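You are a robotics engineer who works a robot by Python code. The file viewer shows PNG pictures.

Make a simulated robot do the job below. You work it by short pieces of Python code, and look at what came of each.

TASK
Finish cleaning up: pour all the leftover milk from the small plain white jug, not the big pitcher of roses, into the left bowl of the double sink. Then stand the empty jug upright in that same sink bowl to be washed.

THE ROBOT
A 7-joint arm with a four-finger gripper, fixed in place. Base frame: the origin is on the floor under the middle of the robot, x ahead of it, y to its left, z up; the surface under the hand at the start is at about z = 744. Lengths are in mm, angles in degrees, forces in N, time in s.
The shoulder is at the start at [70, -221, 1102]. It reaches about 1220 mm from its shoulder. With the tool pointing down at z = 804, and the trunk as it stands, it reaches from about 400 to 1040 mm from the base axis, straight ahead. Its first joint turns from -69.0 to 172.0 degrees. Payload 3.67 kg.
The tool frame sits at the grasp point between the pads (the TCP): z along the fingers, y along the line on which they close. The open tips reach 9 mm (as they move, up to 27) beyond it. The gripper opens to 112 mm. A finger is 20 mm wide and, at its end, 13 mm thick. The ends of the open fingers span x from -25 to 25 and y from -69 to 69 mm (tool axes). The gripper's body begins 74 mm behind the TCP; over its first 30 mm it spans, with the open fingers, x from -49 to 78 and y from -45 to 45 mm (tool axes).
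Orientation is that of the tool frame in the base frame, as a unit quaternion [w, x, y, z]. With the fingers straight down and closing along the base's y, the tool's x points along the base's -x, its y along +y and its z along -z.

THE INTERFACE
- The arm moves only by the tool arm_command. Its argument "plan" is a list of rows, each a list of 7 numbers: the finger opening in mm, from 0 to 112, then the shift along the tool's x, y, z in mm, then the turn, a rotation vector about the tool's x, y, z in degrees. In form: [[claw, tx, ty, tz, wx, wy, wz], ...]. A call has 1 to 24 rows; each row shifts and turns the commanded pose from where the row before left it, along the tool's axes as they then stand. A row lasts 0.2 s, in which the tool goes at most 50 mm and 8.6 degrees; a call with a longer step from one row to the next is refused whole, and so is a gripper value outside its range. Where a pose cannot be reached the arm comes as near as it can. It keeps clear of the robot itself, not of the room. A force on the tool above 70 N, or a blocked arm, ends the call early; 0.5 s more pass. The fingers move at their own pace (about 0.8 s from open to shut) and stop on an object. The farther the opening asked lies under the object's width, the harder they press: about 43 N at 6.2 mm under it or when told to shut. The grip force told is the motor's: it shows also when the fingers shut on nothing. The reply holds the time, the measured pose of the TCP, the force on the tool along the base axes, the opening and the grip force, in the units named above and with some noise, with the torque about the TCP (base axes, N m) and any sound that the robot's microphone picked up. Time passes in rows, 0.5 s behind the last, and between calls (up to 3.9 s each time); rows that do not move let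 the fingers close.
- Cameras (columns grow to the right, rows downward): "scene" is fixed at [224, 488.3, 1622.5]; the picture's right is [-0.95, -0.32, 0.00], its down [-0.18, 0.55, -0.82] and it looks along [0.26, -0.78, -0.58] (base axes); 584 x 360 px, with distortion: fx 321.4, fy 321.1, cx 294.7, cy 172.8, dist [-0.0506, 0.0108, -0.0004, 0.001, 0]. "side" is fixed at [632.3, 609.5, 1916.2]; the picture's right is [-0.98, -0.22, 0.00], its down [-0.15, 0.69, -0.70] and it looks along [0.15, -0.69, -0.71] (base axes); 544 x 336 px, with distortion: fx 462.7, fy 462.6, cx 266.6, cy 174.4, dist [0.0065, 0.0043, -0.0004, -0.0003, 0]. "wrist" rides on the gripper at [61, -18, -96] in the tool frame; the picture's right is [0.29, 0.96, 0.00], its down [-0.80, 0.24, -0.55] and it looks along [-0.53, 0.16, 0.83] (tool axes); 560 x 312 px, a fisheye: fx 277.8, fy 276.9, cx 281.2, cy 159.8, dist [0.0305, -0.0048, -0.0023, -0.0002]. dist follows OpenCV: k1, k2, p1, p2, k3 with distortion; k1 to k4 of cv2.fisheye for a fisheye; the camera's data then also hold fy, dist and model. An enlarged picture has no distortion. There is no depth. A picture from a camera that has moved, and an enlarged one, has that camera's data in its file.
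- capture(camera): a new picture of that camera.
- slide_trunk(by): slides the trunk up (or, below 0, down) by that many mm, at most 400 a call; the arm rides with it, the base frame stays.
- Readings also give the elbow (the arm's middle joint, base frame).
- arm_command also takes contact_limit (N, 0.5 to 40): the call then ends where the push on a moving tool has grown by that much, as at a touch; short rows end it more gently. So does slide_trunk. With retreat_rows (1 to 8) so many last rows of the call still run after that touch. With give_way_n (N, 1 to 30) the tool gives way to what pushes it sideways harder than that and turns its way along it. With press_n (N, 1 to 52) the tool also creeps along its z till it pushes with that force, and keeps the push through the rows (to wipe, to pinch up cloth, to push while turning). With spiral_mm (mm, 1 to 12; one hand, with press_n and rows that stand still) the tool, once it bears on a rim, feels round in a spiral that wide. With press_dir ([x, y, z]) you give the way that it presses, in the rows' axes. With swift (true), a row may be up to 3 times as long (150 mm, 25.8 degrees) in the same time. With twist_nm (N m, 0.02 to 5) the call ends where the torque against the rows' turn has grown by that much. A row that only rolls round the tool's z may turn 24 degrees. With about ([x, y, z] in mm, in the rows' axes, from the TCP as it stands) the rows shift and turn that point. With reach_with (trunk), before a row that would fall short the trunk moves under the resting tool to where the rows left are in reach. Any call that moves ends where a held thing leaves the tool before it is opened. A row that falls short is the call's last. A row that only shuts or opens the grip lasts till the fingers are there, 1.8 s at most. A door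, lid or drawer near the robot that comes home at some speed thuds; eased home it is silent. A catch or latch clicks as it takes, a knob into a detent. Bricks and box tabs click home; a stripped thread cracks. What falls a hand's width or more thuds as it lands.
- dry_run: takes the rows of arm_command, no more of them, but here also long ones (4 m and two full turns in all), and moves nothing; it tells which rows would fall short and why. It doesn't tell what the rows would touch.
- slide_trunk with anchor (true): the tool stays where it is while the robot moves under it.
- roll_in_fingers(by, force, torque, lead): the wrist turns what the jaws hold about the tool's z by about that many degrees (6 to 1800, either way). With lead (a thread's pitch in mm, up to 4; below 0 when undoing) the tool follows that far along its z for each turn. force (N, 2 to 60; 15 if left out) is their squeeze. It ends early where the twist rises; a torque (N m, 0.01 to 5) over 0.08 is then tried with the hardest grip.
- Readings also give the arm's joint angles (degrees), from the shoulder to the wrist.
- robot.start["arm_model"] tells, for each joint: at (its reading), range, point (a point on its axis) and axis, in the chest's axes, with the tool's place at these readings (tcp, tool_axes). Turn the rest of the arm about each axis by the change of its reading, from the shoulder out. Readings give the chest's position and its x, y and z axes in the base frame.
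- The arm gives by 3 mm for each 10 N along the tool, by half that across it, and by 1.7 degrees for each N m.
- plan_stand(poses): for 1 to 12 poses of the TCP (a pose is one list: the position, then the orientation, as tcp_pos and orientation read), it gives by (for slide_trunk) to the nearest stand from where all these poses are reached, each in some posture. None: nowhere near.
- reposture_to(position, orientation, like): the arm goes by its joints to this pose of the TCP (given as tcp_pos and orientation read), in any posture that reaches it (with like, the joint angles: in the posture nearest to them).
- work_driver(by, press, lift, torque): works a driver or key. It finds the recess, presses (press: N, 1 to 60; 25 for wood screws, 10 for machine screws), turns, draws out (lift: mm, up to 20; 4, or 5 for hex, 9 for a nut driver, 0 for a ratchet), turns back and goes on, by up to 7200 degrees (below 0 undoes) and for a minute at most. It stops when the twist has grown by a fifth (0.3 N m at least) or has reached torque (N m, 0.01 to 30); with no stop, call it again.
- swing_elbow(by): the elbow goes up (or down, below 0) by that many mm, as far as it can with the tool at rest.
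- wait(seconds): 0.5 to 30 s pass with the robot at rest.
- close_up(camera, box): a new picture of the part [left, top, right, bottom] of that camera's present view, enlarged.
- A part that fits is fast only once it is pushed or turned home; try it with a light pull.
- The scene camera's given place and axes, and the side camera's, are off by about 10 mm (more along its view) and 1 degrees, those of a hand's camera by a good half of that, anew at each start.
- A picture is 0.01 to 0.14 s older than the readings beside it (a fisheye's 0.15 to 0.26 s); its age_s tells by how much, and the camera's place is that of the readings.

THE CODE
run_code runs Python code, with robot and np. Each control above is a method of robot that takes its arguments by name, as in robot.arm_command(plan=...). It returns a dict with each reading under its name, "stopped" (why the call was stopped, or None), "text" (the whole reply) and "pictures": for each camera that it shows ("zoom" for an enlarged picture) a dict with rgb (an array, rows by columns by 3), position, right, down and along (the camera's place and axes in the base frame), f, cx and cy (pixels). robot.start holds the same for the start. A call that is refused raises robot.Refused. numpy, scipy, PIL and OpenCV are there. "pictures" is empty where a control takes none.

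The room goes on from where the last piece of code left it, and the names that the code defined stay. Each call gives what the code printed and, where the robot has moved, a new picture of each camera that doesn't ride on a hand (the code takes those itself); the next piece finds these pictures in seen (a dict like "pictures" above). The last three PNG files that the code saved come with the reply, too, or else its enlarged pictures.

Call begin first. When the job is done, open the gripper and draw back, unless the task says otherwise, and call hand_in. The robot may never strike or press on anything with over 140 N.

Request:
begin()

```text
The code runs in /workdir/runs/start0.
clock: 0.0
tcp_pos: [602.2, -257.2, 1163.0]
orientation: [0.0, 0.001, 1.0, 0.001]
force: [-1.1, 0.2, 0.9]
ft_torque: [0.0, 0.01, -0.03]
gripper_width: 111.9
grasp_force: 0.0
joint angles: [169.6, 24.7, 14.8, 114.4, -29.4, -64.4, 25.1]
elbow: [191.8, -427.1, 1564.7]
trunk travel left (down, up): [-550.0, 290.0]
chest position: [0.4, -0.3, 1102.3]
chest axes: [[1.0, 0.0004, -0.0001], [-0.0004, 1.0, 0.0004], [0.0001, -0.0004, 1.0]]
at 0 s; pictures: scene, side
```

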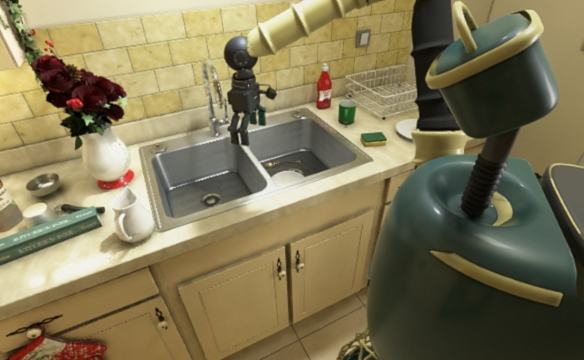

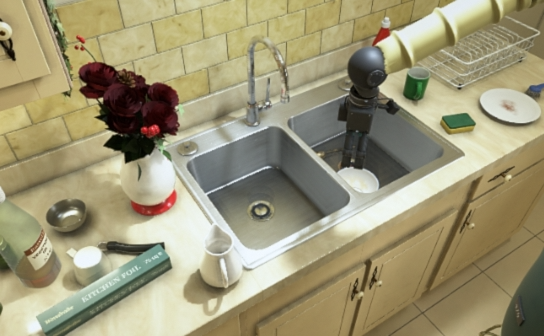

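```python
import numpy as np, cv2
from PIL import Image
print(robot.start.keys())
for k,v in robot.start.items():
    if k not in('pictures',): print(k,v)
for c,p in robot.start['pictures'].items():
    print(c,{k:(v if k!='rgb' else v.shape) for k,v in p.items()})
r=robot.close_up(camera='side',box=[170,200,280,310]); print(r['text'])
Image.fromarray(r['pictures']['zoom']['rgb']).save('a.png'); z1=r['pictures']['zoom']
r=robot.close_up(camera='scene',box=[80,170,180,260]); print(r['text'])
Image.fromarray(r['pictures']['zoom']['rgb']).save('b.png'); z2=r['pictures']['zoom']
r=robot.capture(camera='wrist'); print(r['text'])
Image.fromarray(r['pictures']['wrist']['rgb']).save('c.png'); w0=r['pictures']['wrist']
for p in (z1,z2,w0): print({k:(v if k!='rgb' else v.shape) for k,v in p.items()})
```

```text
dict_keys(['stopped', 'text', 'clock', 'tcp_pos', 'orientation', 'force', 'ft_torque', 'gripper_width', 'grasp_force', 'joint angles', 'elbow', 'trunk travel left (down, up)', 'chest position', 'chest axes', 'pictures', 'arm_model'])
stopped None
text clock: 0.0
tcp_pos: [602.2, -257.2, 1163.0]
orientation: [0.0, 0.001, 1.0, 0.001]
force: [-1.1, 0.2, 0.9]
ft_torque: [0.0, 0.01, -0.03]
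gripper_width: 111.9
grasp_force: 0.0
joint angles: [169.6, 24.7, 14.8, 114.4, -29.4, -64.4, 25.1]
elbow: [191.8, -427.1, 1564.7]
trunk travel left (down, up): [-550.0, 290.0]
chest position: [0.4, -0.3, 1102.3]
chest axes: [[1.0, 0.0004, -0.0001], [-0.0004, 1.0, 0.0004], [0.0001, -0.0004, 1.0]]
clock 0.0
tcp_pos [602.2, -257.2, 1163.0]
orientation [0.0, 0.001, 1.0, 0.001]
force [-1.1, 0.2, 0.9]
ft_torque [0.0, 0.01, -0.03]
gripper_width 111.9
grasp_force 0.0
joint angles [169.6, 24.7, 14.8, 114.4, -29.4, -64.4, 25.1]
elbow [191.8, -427.1, 1564.7]
trunk travel left (down, up) [-550.0, 290.0]
chest position [0.4, -0.3, 1102.3]
chest axes [[1.0, 0.0004, -0.0001], [-0.0004, 1.0, 0.0004], [0.0001, -0.0004, 1.0]]
arm_model {'at': [169.6, 24.69, 14.79, 114.35, -29.44, -64.4, 25.15], 'range': [[-66.0, 170.0], [-23.0, 147.0], [-147.0, 147.0], [2.0, 144.0], [-164.0, 164.0], [-115.0, 115.0], [-172.0, 172.0]], 'point': [[69.9, -135.7, 0.1], [69.9, -221.0, 0.2], [95.4, -286.1, 139.6], [190.6, -429.6, 462.4], [336.1, -381.1, 424.8], [602.5, -256.0, 283.7], [602.5, -256.0, 228.7]], 'axis': [[0.0, -1.0, 0.0004], [0.9836, -0.0001, -0.1805], [0.164, -0.4173, 0.8938], [-0.1782, 0.8787, 0.4429], [0.8163, 0.3833, -0.4321], [0.4252, -0.9051, 0.0004], [0.0002, -0.0003, -1.0]], 'slides': [False, False, False, False, False, False, False], 'tcp': [602.6, -256.0, 62.2], 'tool_axes': [[-1.0, -0.0003, -0.0002], [-0.0003, 1.0, -0.0003], [0.0002, -0.0003, -1.0]]}
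scene {'position': array([ 224. ,  488.3, 1622.5]), 'right': array([-0.9475, -0.3198,  0.    ]), 'down': array([-0.184 ,  0.5451, -0.8179]), 'along': array([ 0.2615, -0.775 , -0.5753]), 'f': 321.4, 'cx': 294.7, 'cy': 172.8, 'fy': 321.1, 'dist': array([-0.0506,  0.0108, -0.0004,  0.001 ,  0.    ]), 'model': 'radial', 'age_s': 0.077, 'rgb': (360, 584, 3)}
wrist {'position': array([ 541.3, -276.7, 1259.9]), 'right': array([-2.890e-01,  9.573e-01,  6.000e-04]), 'down': array([0.797 , 0.2402, 0.5542]), 'along': array([ 0.5304,  0.1606, -0.8325]), 'f': 277.8, 'cx': 281.2, 'cy': 159.8, 'fy': 276.9, 'dist': array([ 0.0305, -0.0048, -0.0023, -0.0002]), 'model': 'fisheye', 'age_s': 0.217, 'rgb': (312, 560, 3)}
side {'position': array([ 632.3,  609.5, 1916.2]), 'right': array([-0.976 , -0.2179,  0.    ]), 'down': array([-0.1546,  0.6922, -0.705 ]), 'along': array([ 0.1536, -0.688 , -0.7092]), 'f': 462.7, 'cx': 266.6, 'cy': 174.4, 'fy': 462.6, 'dist': array([ 0.0065,  0.0043, -0.0004, -0.0003,  0.    ]), 'model': 'radial', 'age_s': 0.057, 'rgb': (336, 544, 3)}
3.03 times; it has an f, cx and cy of its own
3.88 times; it has an f, cx and cy of its own
taken
{'position': array([ 632.3,  609.5, 1916.2]), 'right': array([-0.976 , -0.2179,  0.    ]), 'down': array([-0.1546,  0.6922, -0.705 ]), 'along': array([ 0.1536, -0.688 , -0.7092]), 'f': 1400.2, 'cx': 397.8, 'cy': -77.5, 'age_s': 0.057, 'rgb': (333, 544, 3)}
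{'position': array([ 224. ,  488.3, 1622.5]), 'right': array([-0.9475, -0.3198,  0.    ]), 'down': array([-0.184 ,  0.5451, -0.8179]), 'along': array([ 0.2615, -0.775 , -0.5753]), 'f': 1247.7, 'cx': 944.5, 'cy': 10.9, 'age_s': 0.077, 'rgb': (359, 584, 3)}
{'position': array([ 541.3, -276.7, 1259.9]), 'right': array([-2.890e-01,  9.573e-01,  6.000e-04]), 'down': array([0.797 , 0.2402, 0.5542]), 'along': array([ 0.5304,  0.1606, -0.8325]), 'f': 277.8, 'cx': 281.2, 'cy': 159.8, 'fy': 276.9, 'dist': array([ 0.0305, -0.0048, -0.0023, -0.0002]), 'model': 'fisheye', 'age_s': 0.217, 'rgb': (312, 560, 3)}
at 0 s; pictures: a.png, b.png, c.png
```

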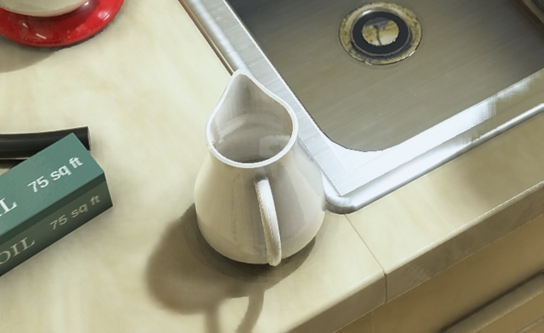

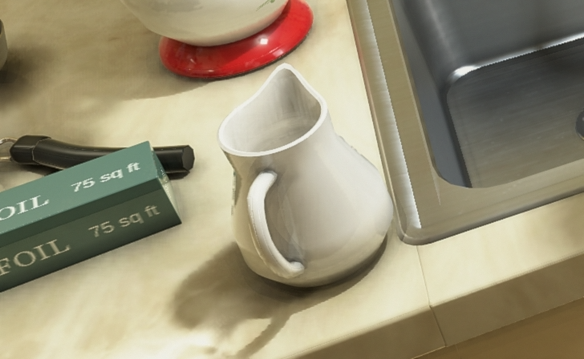

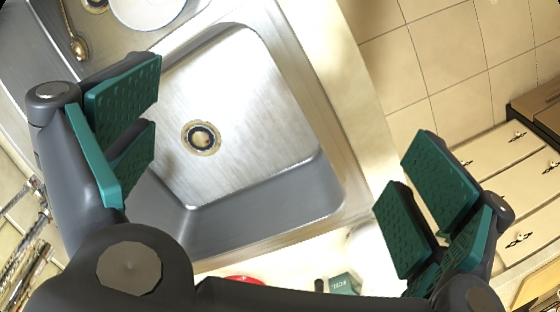

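```python
from scipy.spatial.transform import Rotation as Rot
np.set_printoptions(precision=1,suppress=True)
def ray(p,u,v):
    fx=p['f'];fy=p.get('fy',fx)
    K=np.array([[fx,0,p['cx']],[0,fy,p['cy']],[0,0,1.]])
    pt=np.array([[[u,v]]],float)
    if p.get('model')=='fisheye': x,y=cv2.fisheye.undistortPoints(pt,K,np.array(p['dist'],float))[0,0]
    elif 'dist' in p: x,y=cv2.undistortPoints(pt,K,np.array(p['dist'],float))[0,0]
    else: x,y=(u-p['cx'])/fx,(v-p['cy'])/fy
    d=x*np.array(p['right'])+y*np.array(p['down'])+np.array(p['along'])
    return np.array(p['position'],float),d/np.linalg.norm(d)
def proj(p,X):
    X=np.atleast_2d(np.array(X,float))-p['position']
    c=np.stack([X@p['right'],X@p['down'],X@p['along']],1)
    fx=p['f'];fy=p.get('fy',fx)
    K=np.array([[fx,0,p['cx']],[0,fy,p['cy']],[0,0,1.]])
    if p.get('model')=='fisheye':
        r=np.hypot(c[:,0],c[:,1]);th=np.arctan2(r,c[:,2]);k=p['dist']
        td=th*(1+k[0]*th**2+k[1]*th**4+k[2]*th**6+k[3]*th**8)
        return np.stack([fx*td*c[:,0]/r+p['cx'],fy*td*c[:,1]/r+p['cy']],1)
    d=np.array(p.get('dist',np.zeros(5)),float)
    return cv2.projectPoints(c.reshape(-1,1,3),np.zeros(3),np.zeros(3),K,d)[0].reshape(-1,2)
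def onz(p,u,v,z):
    o,d=ray(p,u,v); return o+d*(z-o[2])/d[2]
def tri(*obs):
    A=np.zeros((3,3));b=np.zeros(3);R=[]
    for p,u,v in obs:
        o,d=ray(p,u,v);M=np.eye(3)-np.outer(d,d);A+=M;b+=M@o;R.append((o,M))
    X=np.linalg.solve(A,b)
    return X,[round(float(np.linalg.norm(M@(X-o))),1) for o,M in R]
S0=robot.start['pictures']['scene'];D0=robot.start['pictures']['side']
print('spout',tri((z1,240,71),(z2,285,65)))
print('handle top',tri((z1,261,180),(z2,268,175)))
print('handle bot',tri((z1,274,262),(z2,297,270)))
print('rim back',tri((z1,255,166),(z2,252,155)))
print('sink corner',tri((z1,340,212),(z2,412,243)))
print('foil corner',tri((z1,72,133),(z2,148,142)))
print('counter seam',tri((z1,385,274),(z2,430,305)))
print('drain',tri((D0,261,210),(S0,211,199),(w0,201,137)))
print('drain',tri((D0,261,210),(w0,201,137)))
print('faucet tip',tri((D0,285,100),(S0,222,106)))
def save(p,name,s=2):
    im=Image.fromarray(p['rgb']); im.resize((im.width*s,im.height*s),Image.LANCZOS).save(name)
save(S0,'a.png');save(D0,'b.png');save(w0,'c.png')
```

```text
spout (array([ 897.3,  -27.8, 1075.8]), [3.9, 3.9])
handle top (array([ 862.6,   41.6, 1040.3]), [4.0, 4.0])
handle bot (array([850.6,  60.8, 966.9]), [7.4, 7.4])
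rim back (array([ 865. ,   44.4, 1060.7]), [3.5, 3.5])
sink corner (array([817.5, -10.9, 937. ]), [5.7, 5.7])
foil corner (array([1041.9,   -4.8,  982.7]), [3.1, 3.1])
counter seam (array([769.3,  33.6, 932.5]), [6.4, 6.4])
drain (array([ 863.6, -355.7,  766.4]), [10.3, 16.6, 12.6])
drain (array([ 867.4, -362.7,  740.1]), [1.7, 1.7])
faucet tip (array([ 807.5, -426.3, 1161.5]), [7.9, 7.9])
at 0 s; pictures: a.png, b.png, c.png
```

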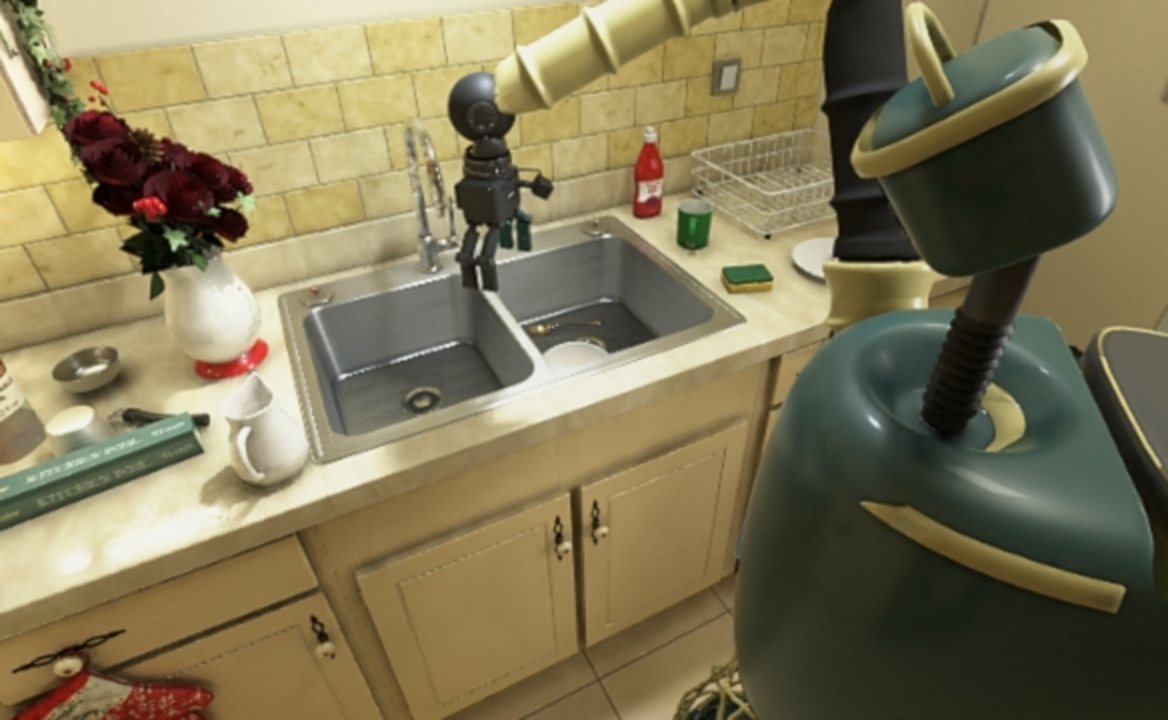

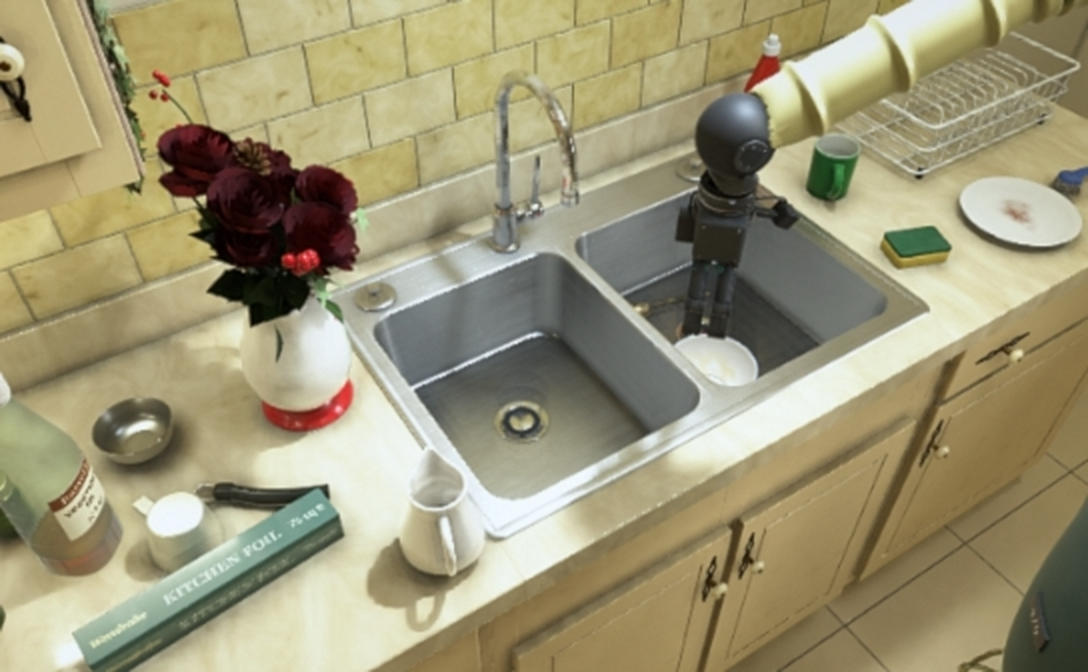

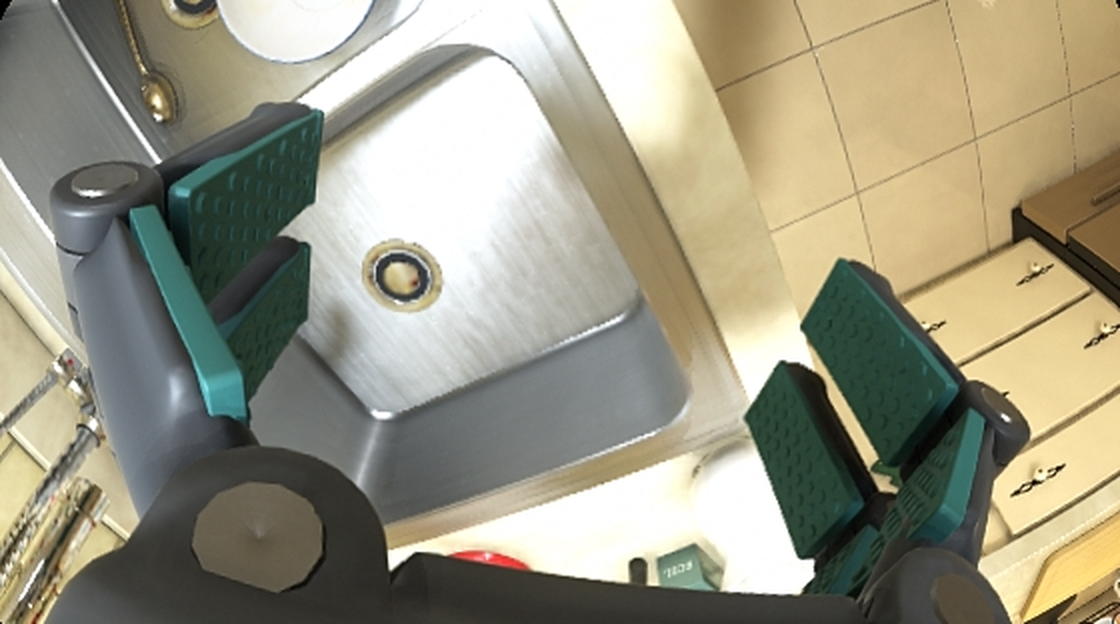

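```python
for n,a,b in [('sink FL outer',(495,538),(318,462)),('sink FR outer',(930,310),(745,320)),('sink BL outer',(325,292),(278,296)),('faucet base',(505,247),(429,271)),('vase base',(308,410),(231,362)),('mug',(834,148),(694,207))]:
    print(n,tri((D0,a[0]/2,a[1]/2),(S0,b[0]/2,b[1]/2)),onz(D0,a[0]/2,a[1]/2,932),onz(S0,b[0]/2,b[1]/2,932))
print('bowl top, side')
for a in [(372,325),(555,250),(705,405),(500,505)]: print(onz(D0,a[0]/2,a[1]/2,932))
print('bowl top, scene')
for a in [(300,315),(478,285),(540,375),(335,440)]: print(onz(S0,a[0]/2,a[1]/2,932))
print('bowl top, wrist')
for a in [(700,415),(490,30),(390,520)]: print(onz(w0,a[0]/2,a[1]/2,932))
print('floor, wrist')
for a in [(380,415),(640,305),(500,55),(402,275)]: print(onz(w0,a[0]/2,a[1]/2,744))
print('roses',tri((D0,330/2,190/2),(S0,228/2,185/2)),tri((D0,302/2,262/2),(S0,150/2,207/2)))
print('faucet top',tri((D0,520/2,75/2),(S0,415/2,122/2)))
```

```text
sink FL outer (array([817.7, -11.7, 939.9]), [5.4, 5.4]) [819.4 -10.4 932. ] [826.3 -24.2 932. ]
sink FR outer (array([ 273.7, -506.2,  993.4]), [11.3, 11.3]) [ 258.7 -563.8  932. ] [ 273.6 -624.3  932. ]
sink BL outer (array([1179.4, -364.1,  963.6]), [0.8, 0.8]) [1197.6 -397.6  932. ] [1224.6 -403.6  932. ]
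faucet base (array([ 932.8, -537.9,  966.6]), [5.9, 5.9]) [ 944.5 -570.8  932. ] [ 972.8 -602.9  932. ]
vase base (array([1123. , -159.4,  943.6]), [8.6, 8.6]) [1128.1 -157.8  932. ] [1143.  -182.2  932. ]
mug (array([ 428.1, -783.6, 1075.4]), [11.9, 11.9]) [ 402.6 -998.   932. ] [  478.4 -1150.5   932. ]
bowl top, side
[1098.7 -341.6  932. ]
[ 860.7 -581.4  932. ]
[ 583.9 -288.8  932. ]
[825.4 -59.9 932. ]
bowl top, scene
[1128.3 -356.3  932. ]
[ 839.  -580.8  932. ]
[ 591.3 -329.2  932. ]
[831.5 -72.8 932. ]
bowl top, wrist
[808.4 -77.1 932. ]
[ 573.8 -309.3  932. ]
[1039.1 -311.4  932. ]
floor, wrist
[1085.1 -364.1  744. ]
[ 826.7 -100.8  744. ]
[ 612.4 -313.4  744. ]
[ 864.4 -360.9  744. ]
roses (array([1074.3, -241.1, 1256.4]), [0.3, 0.3]) (array([1032.1,  -70.8, 1292.1]), [1.7, 1.7])
faucet top (array([ 899.3, -517.9, 1287.7]), [5.9, 5.9])
at 0 s; pictures: none, as the robot has not moved
```

```python
UP=np.array([0,0,1.])
state={'r':robot.start,'claw':112.}
def q2R(q): return Rot.from_quat([q[1],q[2],q[3],q[0]]).as_matrix()
def R2q(R):
    q=Rot.from_matrix(R).as_quat(); return [float(q[3]),float(q[0]),float(q[1]),float(q[2])]
def cur():
    r=state['r']; return np.array(r['tcp_pos'],float),q2R(r['orientation'])
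def frame(yaw,a):
    s=np.array([np.cos(np.radians(yaw)),np.sin(np.radians(yaw)),0]);a=np.radians(a)
    z=s*np.sin(a)-UP*np.cos(a);x=s*np.cos(a)+UP*np.sin(a)
    return np.stack([x,np.cross(z,x),z],1)
def rows_from(poses,start=None,claw=None):
    p,R=start or cur();out=[]
    for p2,R2 in poses:
        out.append([float(state['claw'] if claw is None else claw)]+[float(v) for v in R.T@(p2-p)]+[float(v) for v in Rot.from_matrix(R.T@R2).as_rotvec(degrees=True)])
        p,R=p2,R2
    return out
def interp(A,B,mm=30,deg=6,smooth=True):
    (p,R),(p2,R2)=A,B;p2=np.array(p2,float)
    rv=Rot.from_matrix(R.T@R2).as_rotvec()
    n=max(np.linalg.norm(p2-p)/mm,np.degrees(np.linalg.norm(rv))/deg)
    if smooth:
        n=int(np.ceil(n))+3; w=np.ones(n); 
        for i,f in enumerate((.25,.6)):
            w[i]=min(w[i],f); w[-1-i]=min(w[-1-i],f)
        ts=np.cumsum(w)/w.sum()
    else:
        n=max(1,int(np.ceil(n))); ts=np.arange(1,n+1)/n
    return [(p+(p2-p)*t,R@Rot.from_rotvec(rv*t).as_matrix()) for t in ts]
def brief(r):
    print({k:r.get(k) for k in('stopped','clock','tcp_pos','force','ft_torque','gripper_width','grasp_force','joint angles','elbow')})
    t=[l for l in r['text'].split('\n') if l.split(':')[0] not in('clock','tcp_pos','orientation','force','ft_torque','gripper_width','grasp_force','joint angles','elbow','trunk travel left (down, up)','chest position','chest axes')]
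    if t: print('  ',t)
def run(rows,quiet=False,**kw):
    for i in range(0,len(rows),24):
        r=robot.arm_command(plan=rows[i:i+24],**kw); state['r']=r
        if not quiet or r['stopped']: brief(r)
        if r['stopped']: break
    return r
def go(p,R=None,mm=30,deg=6,smooth=True,**kw):
    if R is None: R=cur()[1]
    r=run(rows_from(interp(cur(),(np.array(p,float),R),mm,deg,smooth)),**kw)
    pc,Rc=cur(); print('  err',pc-p,round(float(np.degrees(Rot.from_matrix(R.T@Rc).magnitude())),2))
    return r
def dry(poses,start=None):
    r=robot.dry_run(plan=rows_from(poses,start)); print(r['text']); return r
def wr(name=None,s=2):
    p=robot.capture(camera='wrist')['pictures']['wrist']
    if name: save(p,name,s)
    return p
def zoom(cam,box,name=None,s=2):
    p=robot.close_up(camera=cam,box=[int(b) for b in box])['pictures']['zoom']
    if name: save(p,name,s)
    return p
J=np.array([873,10,1040.])
Rv=frame(-62,45); pv=J-170*Rv[:,2]; print(pv)
dry([(pv,Rv)])
dry([(pv,Rv),(J,Rv)])
```

```text
[ 816.6  116.1 1160.2]
every row is in reach
every row is in reach
at 0 s; pictures: scene, side
```

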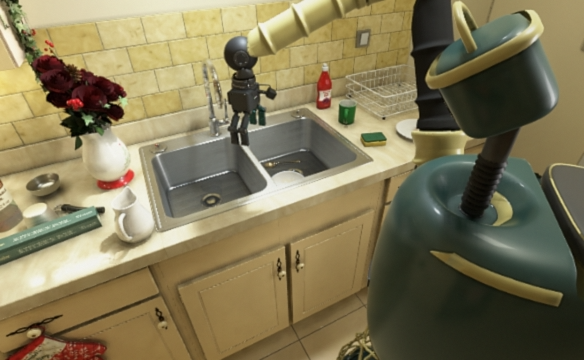

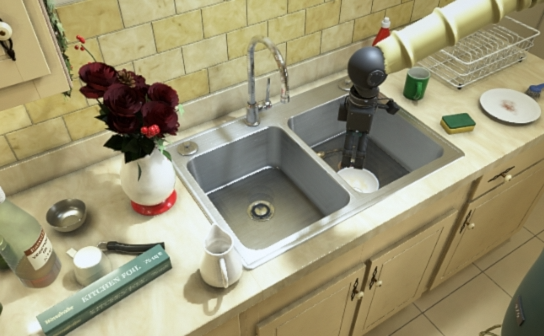

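```python
R1=frame(208,-40); p1=np.array([750,-65,1075.])
dry([(p1,R1)])
go(p1,R1)
w1=wr('a.png'); print(proj(w1,J))
```

```text
every row is in reach
{'stopped': None, 'clock': 2.9, 'tcp_pos': [750.2, -63.8, 1074.4], 'force': [-0.3, -0.5, 0.0], 'ft_torque': [0.01, -0.01, -0.03], 'gripper_width': 111.9, 'grasp_force': 0.0, 'joint angles': [156.6, 10.9, 19.0, 118.0, -47.4, -5.7, 25.3], 'elbow': [308.7, -309.0, 1558.0]}
   ["joints allow a turn about the tool's z of: [260.0, -220.0]"]
  err [ 0.2  1.2 -0.6] 0.26
[[261.3 166.3]]
at 3 s; pictures: scene, side, a.png
```

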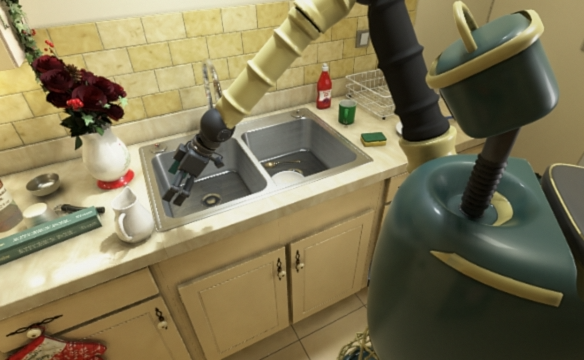

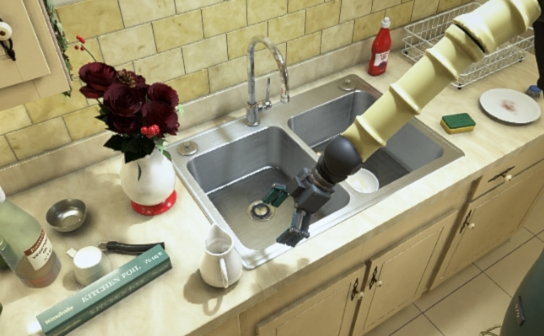

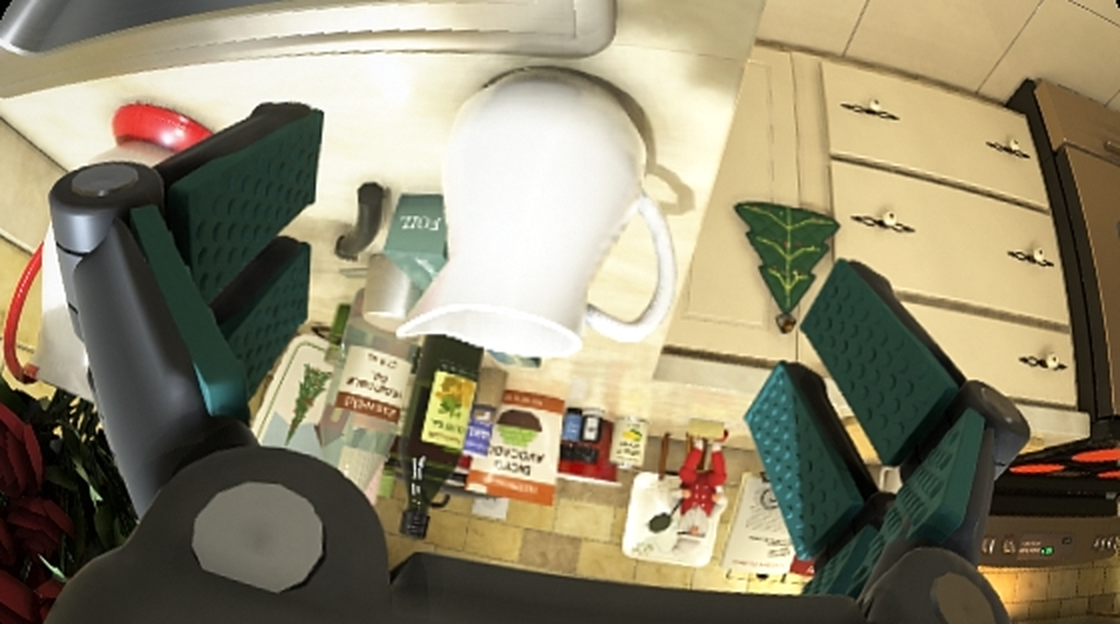

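```python
zw1=zoom('wrist',[180,15,360,195],'a.png')
print({k:(v if k!='rgb' else v.shape) for k,v in zw1.items()})
go([740,-30,1180],frame(230,-15))
w2=wr('b.png')
```

```text
{'position': array([ 661.6, -132. , 1109.1]), 'right': array([-0.6,  0.7, -0.2]), 'down': array([0.1, 0.3, 0.9]), 'along': array([ 0.8,  0.6, -0.3]), 'f': 761.4, 'cx': 317.3, 'cy': 456.9, 'age_s': 0.206, 'rgb': (560, 560, 3)}
{'stopped': None, 'clock': 5.1, 'tcp_pos': [740.1, -31.6, 1180.2], 'force': [-0.3, -0.4, -0.6], 'ft_torque': [0.02, -0.03, 0.03], 'gripper_width': 111.9, 'grasp_force': 0.1, 'joint angles': [147.3, 21.9, 43.4, 97.7, -37.0, -59.0, -5.4], 'elbow': [360.9, -393.3, 1499.9]}
   ["joints allow a turn about the tool's z of: [210.0, -180.0]"]
  err [ 0.1 -1.6  0.2] 0.28
at 5 s; pictures: scene, side, a.png, b.png
```

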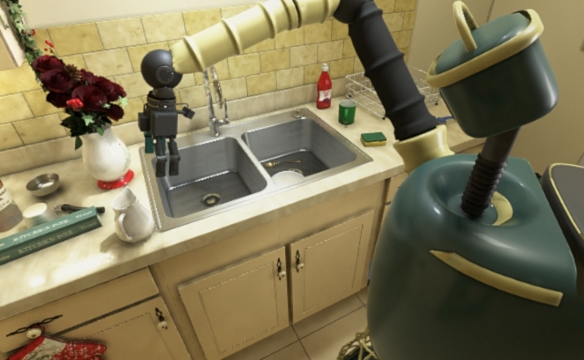

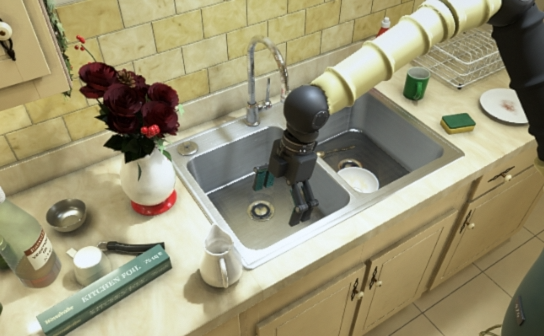

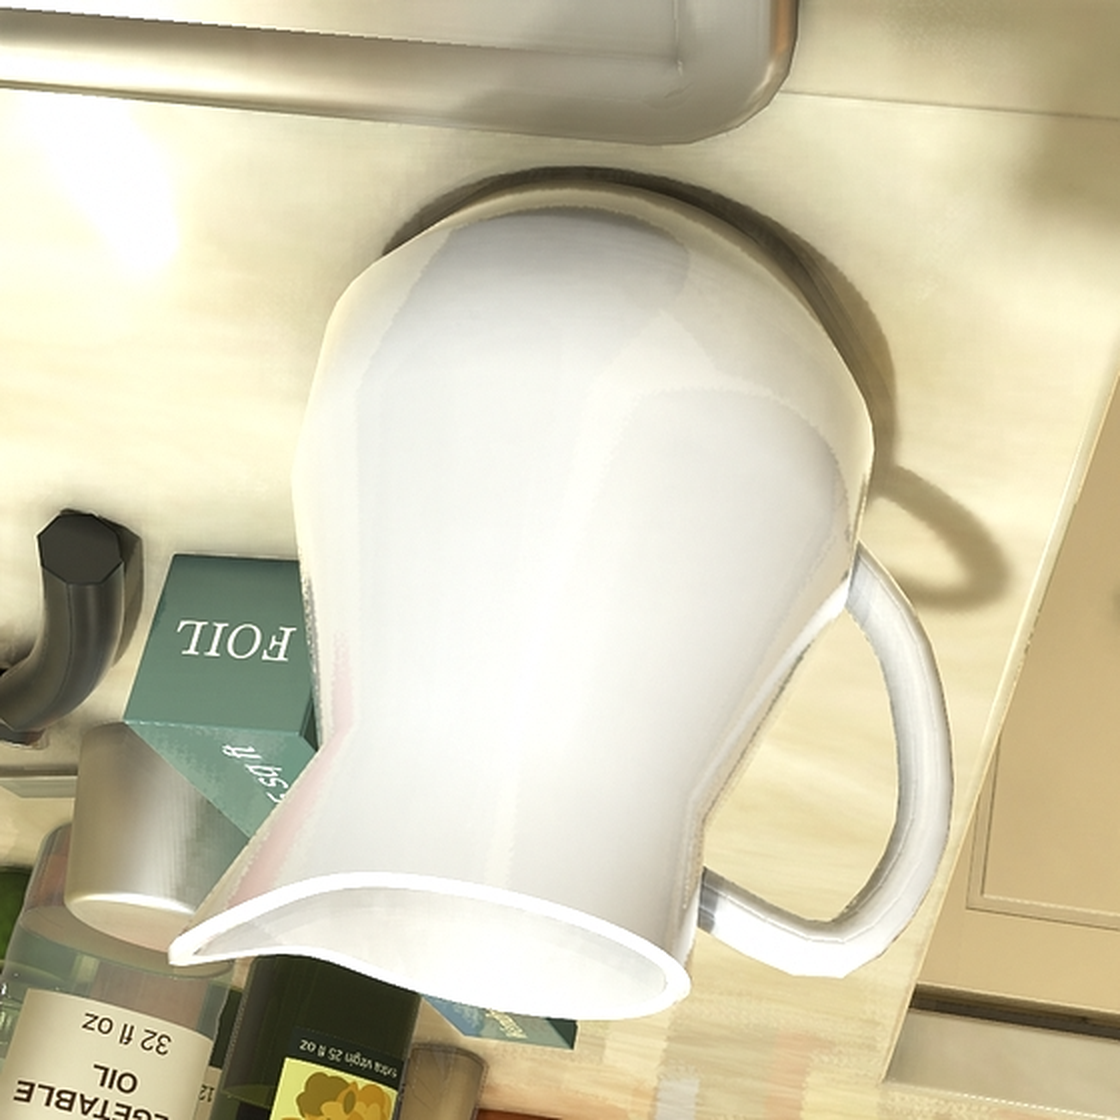

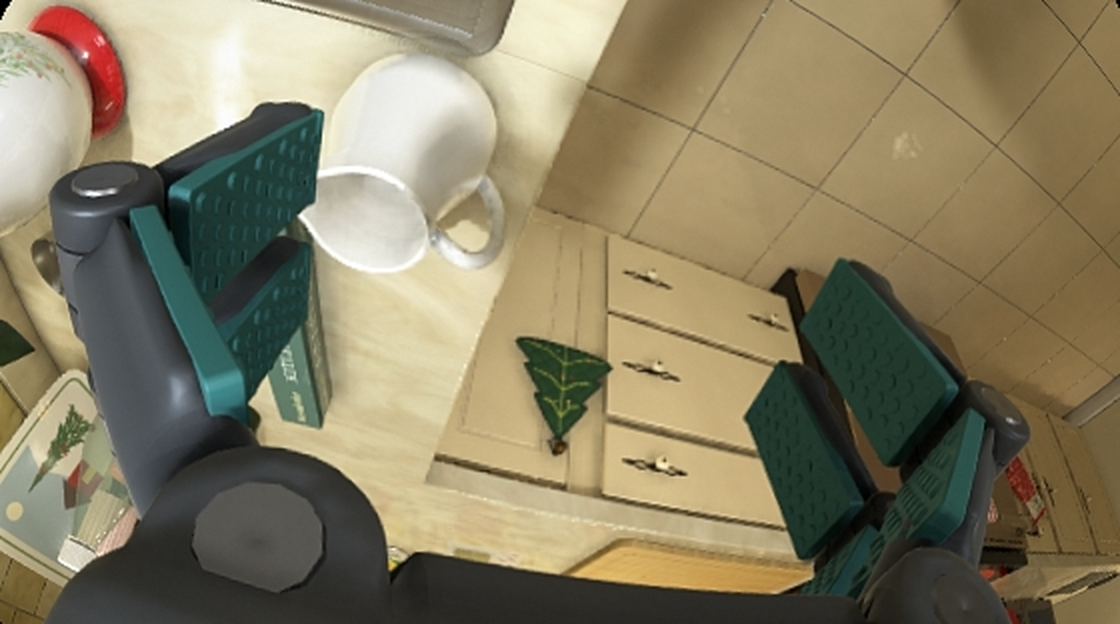

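```python
pv=np.array([822,105,1170.]);Rv=frame(-62,45)
dry([(pv,Rv)])
go(pv,Rv)
w3=wr('a.png')
uv=proj(w3,[873,10,1010])[0];print(uv)
zw3=zoom('wrist',[uv[0]-75,uv[1]-75,uv[0]+75,uv[1]+75],'b.png')
```

```text
every row is in reach
{'stopped': None, 'clock': 9.0, 'tcp_pos': [822.4, 106.3, 1170.2], 'force': [-0.1, 0.8, -0.8], 'ft_torque': [-0.03, 0.0, 0.01], 'gripper_width': 111.9, 'grasp_force': 0.1, 'joint angles': [137.7, -11.5, 43.5, 71.8, -63.6, -89.5, -62.3], 'elbow': [429.1, -91.3, 1458.4]}
   ["joints allow a turn about the tool's z of: [50.0, -110.0]"]
  err [0.4 1.3 0.2] 0.42
[270.3  87.5]
at 9 s; pictures: scene, side, a.png, b.png
```

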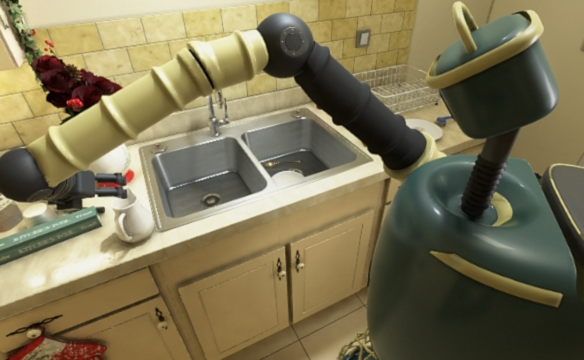

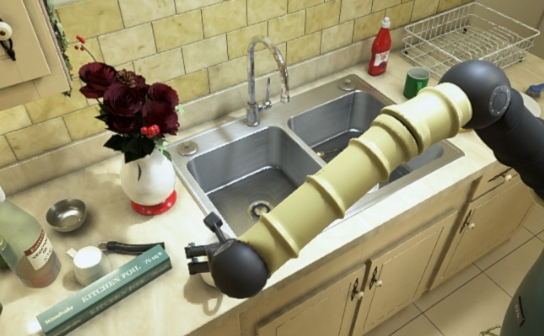

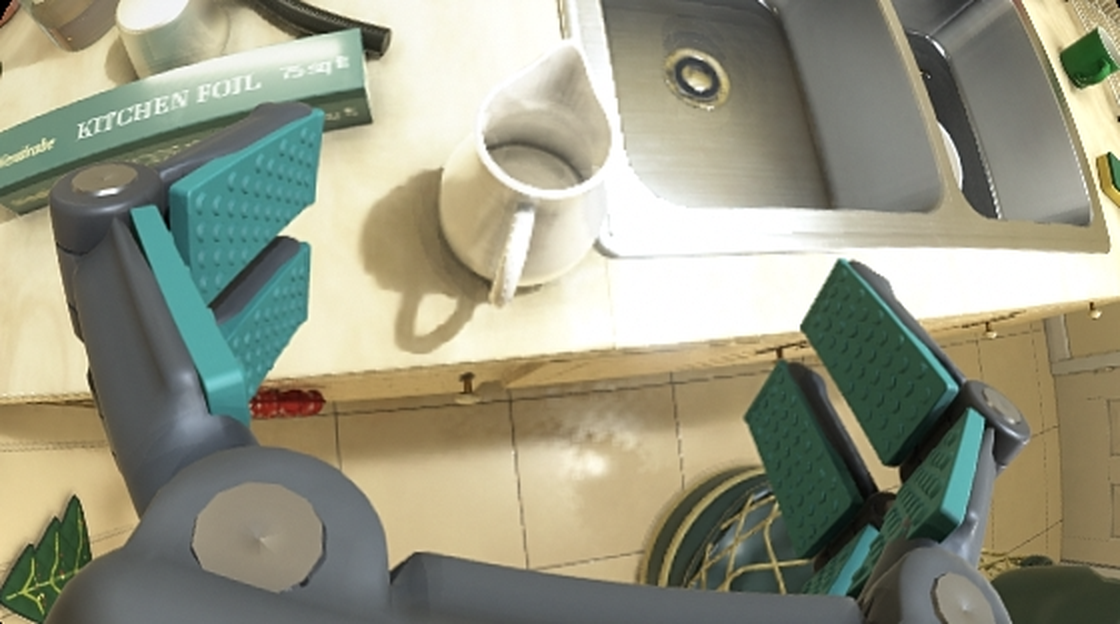

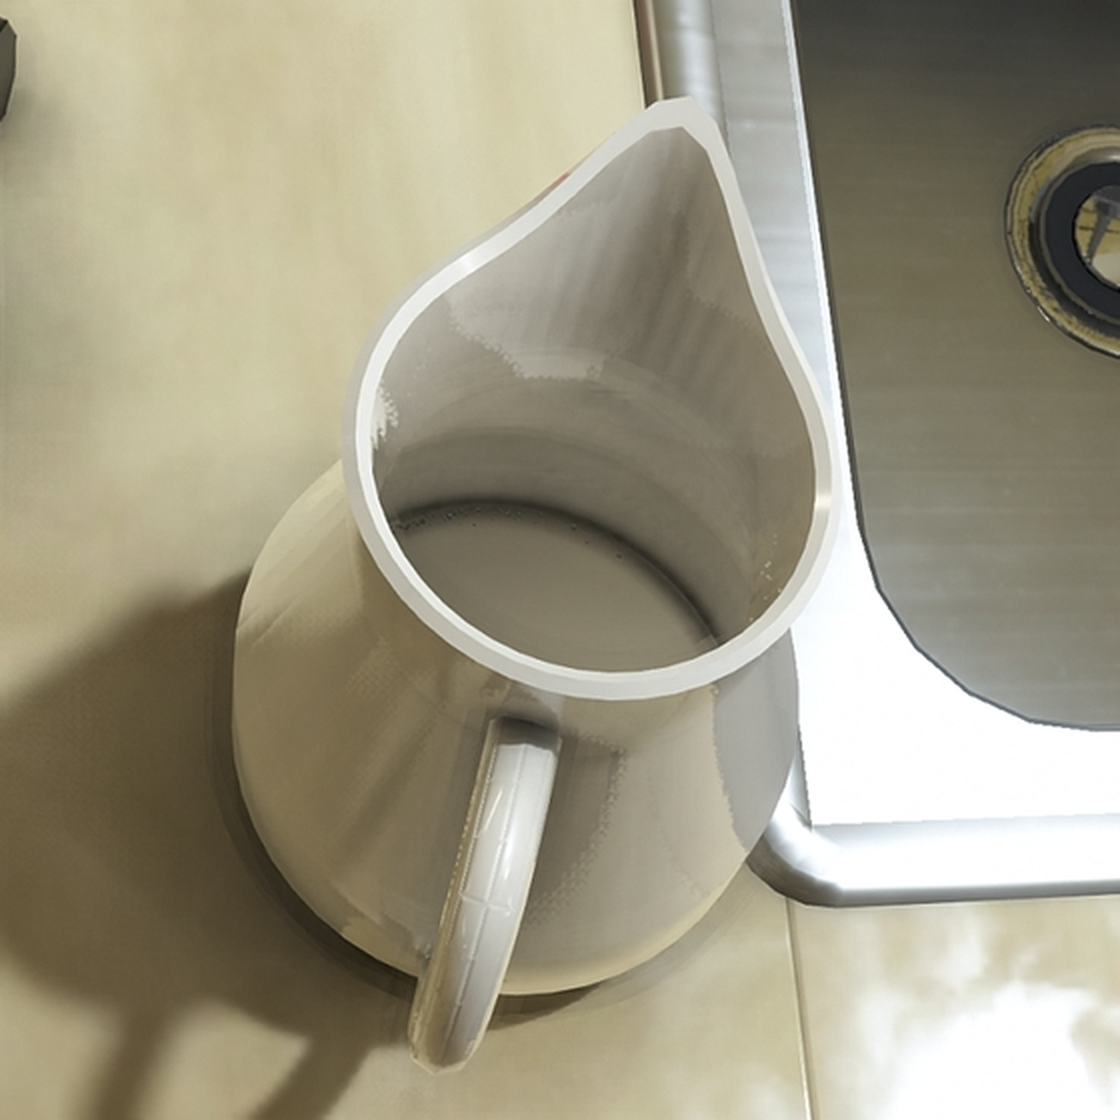

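```python
def T(*o): return tri(*[(p,u/2,v/2) for p,u,v in o])
sp=T((zw1,172,960),(zw3,672,100),(w2,299,215));print('spout',sp)
ht=T((zw1,703,928),(zw3,527,735),(w2,434,240));print('handle root top',ht)
print('rim back',T((zw1,690,990),(zw3,560,688),(w2,427,240)))
print('foil corner',T((zw1,125,722),(w3,360,30)))
print('seam/sink',T((zw1,782,92),(zw3,790,900),(w2,497,50)))
print('seam front',T((w1,752,60),(w3,612,345),(w2,587,85)))
print('drain',tri((w0,201,137.5),(w3,695/2,77/2)))
# rectified profile
yaw=-62; s=np.array([np.cos(np.radians(yaw)),np.sin(np.radians(yaw)),0])
rim=[(345,460),(365,540),(420,625),(500,675),(620,698),(720,678),(800,610),(838,500),(825,410),(355,385),(400,305)]
for zz in (1055,1060,1065):
    P=np.array([onz(zw3,u/2,v/2,zz)[:2] for u,v in rim]);A=np.c_[2*P,np.ones(len(P))];c=np.linalg.lstsq(A,(P**2).sum(1),rcond=None)[0]
    print(zz,c[:2],np.sqrt(c[2]+c[0]**2+c[1]**2))
```

```text
spout (array([ 902.2,  -32.9, 1057.2]), [5.6, 4.0, 8.2])
handle root top (array([ 862. ,   37. , 1026.8]), [1.9, 1.0, 1.5])
rim back (array([ 860. ,   32.2, 1037.9]), [4.6, 2.6, 4.5])
foil corner (array([1048.1,  -11. ,  965. ]), [2.1, 2.1])
seam/sink (array([813.5, -18.5, 913.1]), [0.8, 1.0, 0.6])
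seam front (array([769.1,  27.5, 910.5]), [3.2, 2.3, 1.9])
drain (array([ 872.7, -364.2,  736.3]), [3.4, 3.4])
1055 [877.3  11.4] 33.98495156269071
1060 [876.1  14.1] 33.233404646288456
1065 [875.   16.9] 32.48185772986324
at 9 s; pictures: none, as the robot has not moved
```

```python
from scipy.optimize import least_squares
np.set_printoptions(precision=2,suppress=True)
P0,R0=np.array(robot.start['tcp_pos']),q2R(robot.start['orientation'])
def camR(p): return np.stack([p['right'],p['down'],p['along']],1)
pc,Rc=cur()
Ct=Rc.T@camR(w3); Cp=Rc.T@(w3['position']-pc); print(Ct.T,Cp)
wt=dict(w3); wt.update(position=Cp,right=Ct[:,0],down=Ct[:,1],along=Ct[:,2])
pads=[((25,-56),(322,112)),((5,-56),(316,200)),((-5,-56),(308,245)),((-25,-56),(306,320)),((25,56),(838,260)),((5,56),(802,325)),((-5,56),(778,363)),((-25,56),(745,420))]
for (x,y),uv in pads: print(proj(wt,[x,y,9])[0]*2+.5,uv)
def fix(p,c):
    q=dict(p);R=camR(p);R2=R@Rot.from_rotvec(c[3:6],degrees=True).as_matrix()
    q.update(position=p['position']+R@c[:3],right=R2[:,0],down=R2[:,1],along=R2[:,2]);return q
feats={'spout':[(zw1,171,962),(zw3,672,100),(w2,299,215)],
'hroot':[(zw1,703,928),(zw3,527,735),(w2,434,240)],
'seam':[(zw1,782,92),(zw3,790,900),(w2,497,50)],
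'seamf':[(w1,752,60),(w3,612,345),(w2,587,85)],
'drain':[(w0,402,275),(w3,695,77)],
'foil':[(zw1,125,722),(w3,360,30)]}
def res(x,feats):
    c=x[:6];r=list(c[:3]/4)+list(c[3:]/0.5)
    for (a,b),uv in pads: r+=list((proj(fix(wt,c),[a,b,x[6]])[0]-(np.array(uv)-.5)/2)/2.5)
    r.append((x[6]-9)/2)
    for i,(k,o) in enumerate(feats.items()):
        for p,u,v in o:
            r+=list((proj(fix(p,c),x[7+3*i:10+3*i])[0]-(np.array([u,v])-.5)/2)*278/p['f']/1.5)
    return np.array(r)
x0=np.r_[np.zeros(6),9,np.concatenate([T(*o)[0] for o in feats.values()])]
sol=least_squares(res,x0,args=(feats,),loss='soft_l1');print(sol.x[:7]);print(sol.fun)
for i,k in enumerate(feats):print(k,sol.x[7+3*i:10+3*i])
cal=sol.x[:6]
```

```text
[[ 0.29  0.96 -0.  ]
 [-0.8   0.24 -0.55]
 [-0.53  0.16  0.83]] [ 61.02 -16.62 -95.61]
[319.52 126.38] (322, 112)
[310.67 214.68] (316, 200)
[307.97 254.46] (308, 245)
[305.09 325.1 ] (306, 320)
[821.18 267.16] (838, 260)
[781.69 335.86] (802, 325)
[762.9  366.96] (778, 363)
[727.8  422.59] (745, 420)
[-2.69  1.69  4.61  0.23  0.09  0.27  9.43]
[-0.67  0.42  1.15  0.45  0.17  0.55  0.09  0.   -0.67  0.91  0.32  0.26
  0.07  0.07  0.1  -0.42 -0.82  0.82  0.09 -0.33 -0.61 -0.16  0.21  2.72
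  0.64 -0.19  0.08 -6.05 -3.86  0.17 -0.77  0.2  -0.77  0.43  1.09  0.41
  0.01 -0.02 -0.29 -0.32 -0.1  -0.92  0.35 -0.06  0.91  0.48 -0.62 -0.5
  0.53  0.04  1.17  1.2  -0.39  0.08 -1.6 ]
spout [ 905.12  -34.5  1055.31]
hroot [ 863.95   37.88 1026.56]
seam [815.92 -17.37 913.61]
seamf [771.82  28.98 910.05]
drain [ 873.09 -365.37  731.35]
foil [1048.46  -10.82  964.67]
at 9 s; pictures: none, as the robot has not moved
```

```python
feats['spout']=feats['spout'][:2]
sol=least_squares(res,x0,args=(feats,),loss='soft_l1');print(sol.x[:7]);print(sol.fun)
for i,k in enumerate(feats):print(k,sol.x[7+3*i:10+3*i])
cal=sol.x[:6]
def F(p): return fix(p,cal)
for zz in (1035,1040,1045):
    P=np.array([onz(F(zw3),u/2,v/2,zz)[:2] for u,v in rim]);A=np.c_[2*P,np.ones(len(P))];c=np.linalg.lstsq(A,(P**2).sum(1),rcond=None)[0]
    print(zz,c[:2],np.sqrt(c[2]+c[0]**2+c[1]**2))
belly=[(250,570),(235,640),(235,750),(270,850),(330,920),(530,993),(620,975),(700,925),(760,850),(798,730)]
for zz in (930,935,940,945):
    P=np.array([onz(F(zw3),u/2,v/2,zz)[:2] for u,v in belly]);A=np.c_[2*P,np.ones(len(P))];c=np.linalg.lstsq(A,(P**2).sum(1),rcond=None)[0]
    print(zz,c[:2],np.sqrt(c[2]+c[0]**2+c[1]**2))
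sp=sol.x[7:10];hr=sol.x[10:13];d=sp-hr;print(np.degrees(np.arctan2(d[1],d[0])))
print('handle end',onz(F(zw3),437/2,1070/2,1005),onz(F(zw3),485/2,905/2,1030))
def rect(p,O,ex,ey,xr,yr,sc=5,grid=10):
    xs=np.arange(xr[0]*sc,xr[1]*sc)/sc;ys=np.arange(yr[1]*sc,yr[0]*sc,-1)/sc
    X,Y=np.meshgrid(xs,ys);W=np.array(O,float)+X.reshape(-1,1)*ex+Y.reshape(-1,1)*ey
    uv=proj(p,W).reshape(X.shape+(2,)).astype(np.float32)
    im=cv2.remap(p['rgb'],uv[...,0],uv[...,1],cv2.INTER_CUBIC).copy()
    for gx in range(int(np.ceil(xr[0]/grid))*grid,xr[1],grid):
        c=int((gx-xr[0])*sc);im[::4,c]=(255,0,0) if gx%(5*grid)==0 else (0,0,255)
        if gx%(2*grid)==0: cv2.putText(im,str(gx),(c,12),0,.4,(255,0,0))
    for gy in range(int(np.ceil(yr[0]/grid))*grid+grid,yr[1],grid):
        c=int((yr[1]-gy)*sc);im[c,::4]=(255,0,0) if gy%(5*grid)==0 else (0,0,255)
        if gy%(2*grid)==0: cv2.putText(im,str(gy),(0,c),0,.4,(255,0,0))
    return im
s=np.array([d[0],d[1],0]);s/=np.linalg.norm(s)
Image.fromarray(rect(F(zw1),[880,7,912],s,UP,(-90,70),(-20,160))).save('a.png')
```

```text
[-3.21  1.29  5.23  0.21  0.32  0.3  10.  ]
[-0.8   0.32  1.31  0.42  0.63  0.6   0.07 -0.06 -0.74  0.9   0.24  0.27
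 -0.04  0.13  0.11 -0.39 -0.82  0.83  0.08 -0.31 -0.63 -0.15  0.5   0.64
 -0.29  0.15 -0.65  0.07 -0.66  0.23 -0.38  0.2   1.02  0.4   0.07 -0.01
 -0.07 -0.51 -0.25 -0.81  0.39 -0.05  1.14  0.32 -0.76 -0.56  0.59  0.04
  1.49  0.97 -0.35  0.07 -1.2 ]
spout [ 905.48  -36.9  1054.34]
hroot [ 863.23   37.72 1026.52]
seam [815.02 -17.55 914.45]
seamf [771.06  28.64 910.72]
drain [ 870.41 -362.85  734.74]
foil [1046.29  -10.63  964.99]
1035 [881.17   2.99] 36.268455893943646
1040 [880.05   5.77] 35.51344383797943
1045 [878.92   8.56] 34.75843178198518
930 [881.86  -2.66] 57.64932913809258
935 [881.06  -0.64] 56.81427846165594
940 [880.27   1.38] 55.97922778522004
945 [879.48   3.4 ] 55.14417710873939
-60.483205247204964
handle end [ 841.5    79.84 1005.  ] [ 850.56   62.91 1030.  ]
at 9 s; pictures: a.png
```

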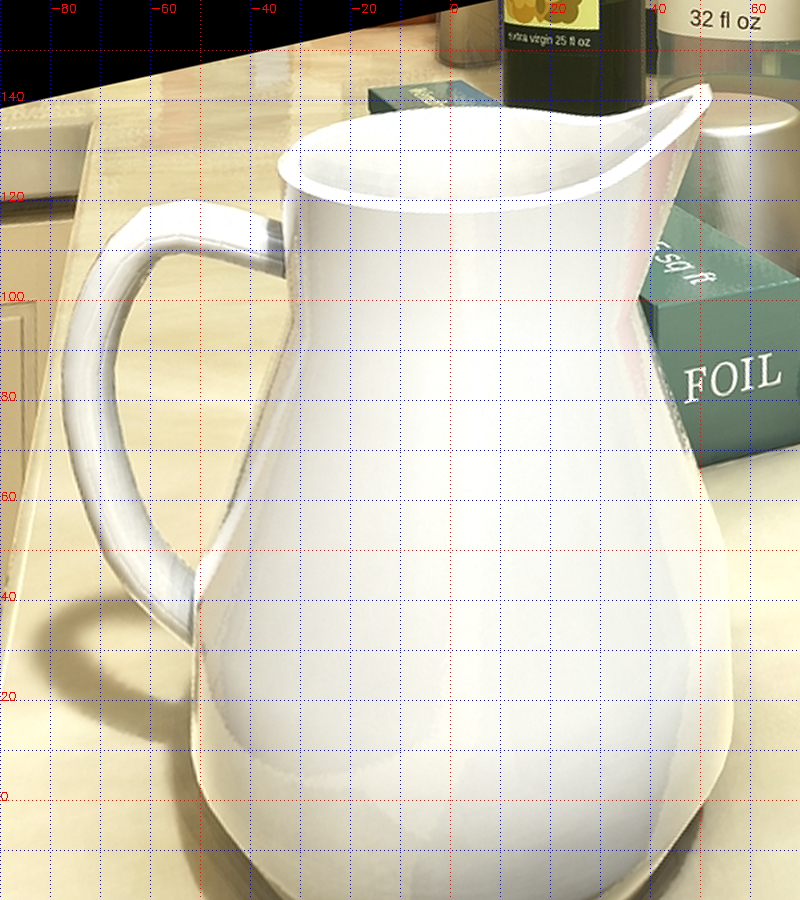

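```python
U=np.array([1,1,0])/2**.5;N=np.array([1,-1,0])/2**.5
def un(X): return np.array([X@U,X@N,X[2]])
def W(u,n,z): return u*U+n*N+z*UP
a=rect(F(w0),[0,0,914],-U,N,(-620,-100),(540,1100),sc=1.5,grid=50)
b=rect(F(w3),[0,0,914],-U,N,(-620,-100),(540,1100),sc=1.5,grid=50)
Image.fromarray(np.hstack([a,b])).save('a.png')
# correct the fixed cameras with points known from the wrist views
K={k:sol.x[7+3*i:10+3*i] for i,k in enumerate(feats)}
obsD=[(z1,240,71,K['spout']),(z1,261,177,K['hroot']),(z1,72,133,K['foil']),(z1,385,274,K['seamf']),(z1,345,212,K['seam']),(z1,380,33,K['drain'])]
obsS=[(z2,285,65,K['spout']),(z2,270,172,K['hroot']),(z2,148,142,K['foil']),(z2,430,305,K['seamf']),(z2,417,245,K['seam']),(S0,211,199,K['drain'])]
def calfix(obs):
    f=lambda c: np.r_[c[:3]/10,c[3:]/1,np.concatenate([(proj(fix(p,c),X)[0]-[u,v])/p['f']*1100/3 for p,u,v,X in obs])]
    r=least_squares(f,np.zeros(6));print(r.x,r.fun[6:]);return r.x
cD=calfix(obsD);cS=calfix(obsS)
fD=lambda p:fix(p,cD);fS=lambda p:fix(p,cS)
for n,a,b in [('tip',(570,200),(444,212)),('top',(520,75),(415,122)),('base',(505,247),(429,271)),('vase base',(308,410),(231,362)),('rose r',(330,190),(228,185)),('berries',(302,262),(150,207))]:
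    X,e=T((fD(D0),*a),(fS(S0),*b));print(n,X,un(X),e)
for a in [(372,325),(555,250),(705,405),(500,505)]: print(un(onz(fD(D0),a[0]/2,a[1]/2,914)))
zoom('side',[230,20,330,130],'b.png');zoom('scene',[180,45,260,145],'c.png')
```

```text
[ 1.09  1.27  0.4   0.   -0.06 -0.37] [-0.91 -0.18  0.53  0.43  0.36 -0.23 -0.06 -0.18  0.32  0.19 -0.26 -0.02]
[ 0.16 -4.66 -4.88 -1.54  0.51  0.77] [-0.9  -0.07 -0.47  0.15  0.04 -0.83  0.53 -0.03  0.63 -0.53  0.34  1.63]
tip [ 820.08 -473.22 1119.12] [ 245.27  914.5  1119.12] [2.5, 2.5]
top [ 919.37 -578.89 1246.73] [ 240.76 1059.43 1246.73] [1.4, 1.4]
base [ 953.37 -594.52  907.73] [ 253.74 1094.53  907.73] [1.7, 1.7]
vase base [1137.97 -176.84  909.57] [679.62 929.71 909.57] [4.6, 4.6]
rose r [1093.46 -271.54 1226.75] [ 581.18  965.2  1226.75] [2.1, 2.1]
berries [1044.02  -88.16 1271.58] [ 675.9   800.57 1271.58] [1.3, 1.3]
[ 531.48 1033.41  914.  ]
[ 187.45 1037.57  914.  ]
[196.07 628.46 914.  ]
[535.11 635.06 914.  ]
at 9 s; pictures: a.png, b.png, c.png
```

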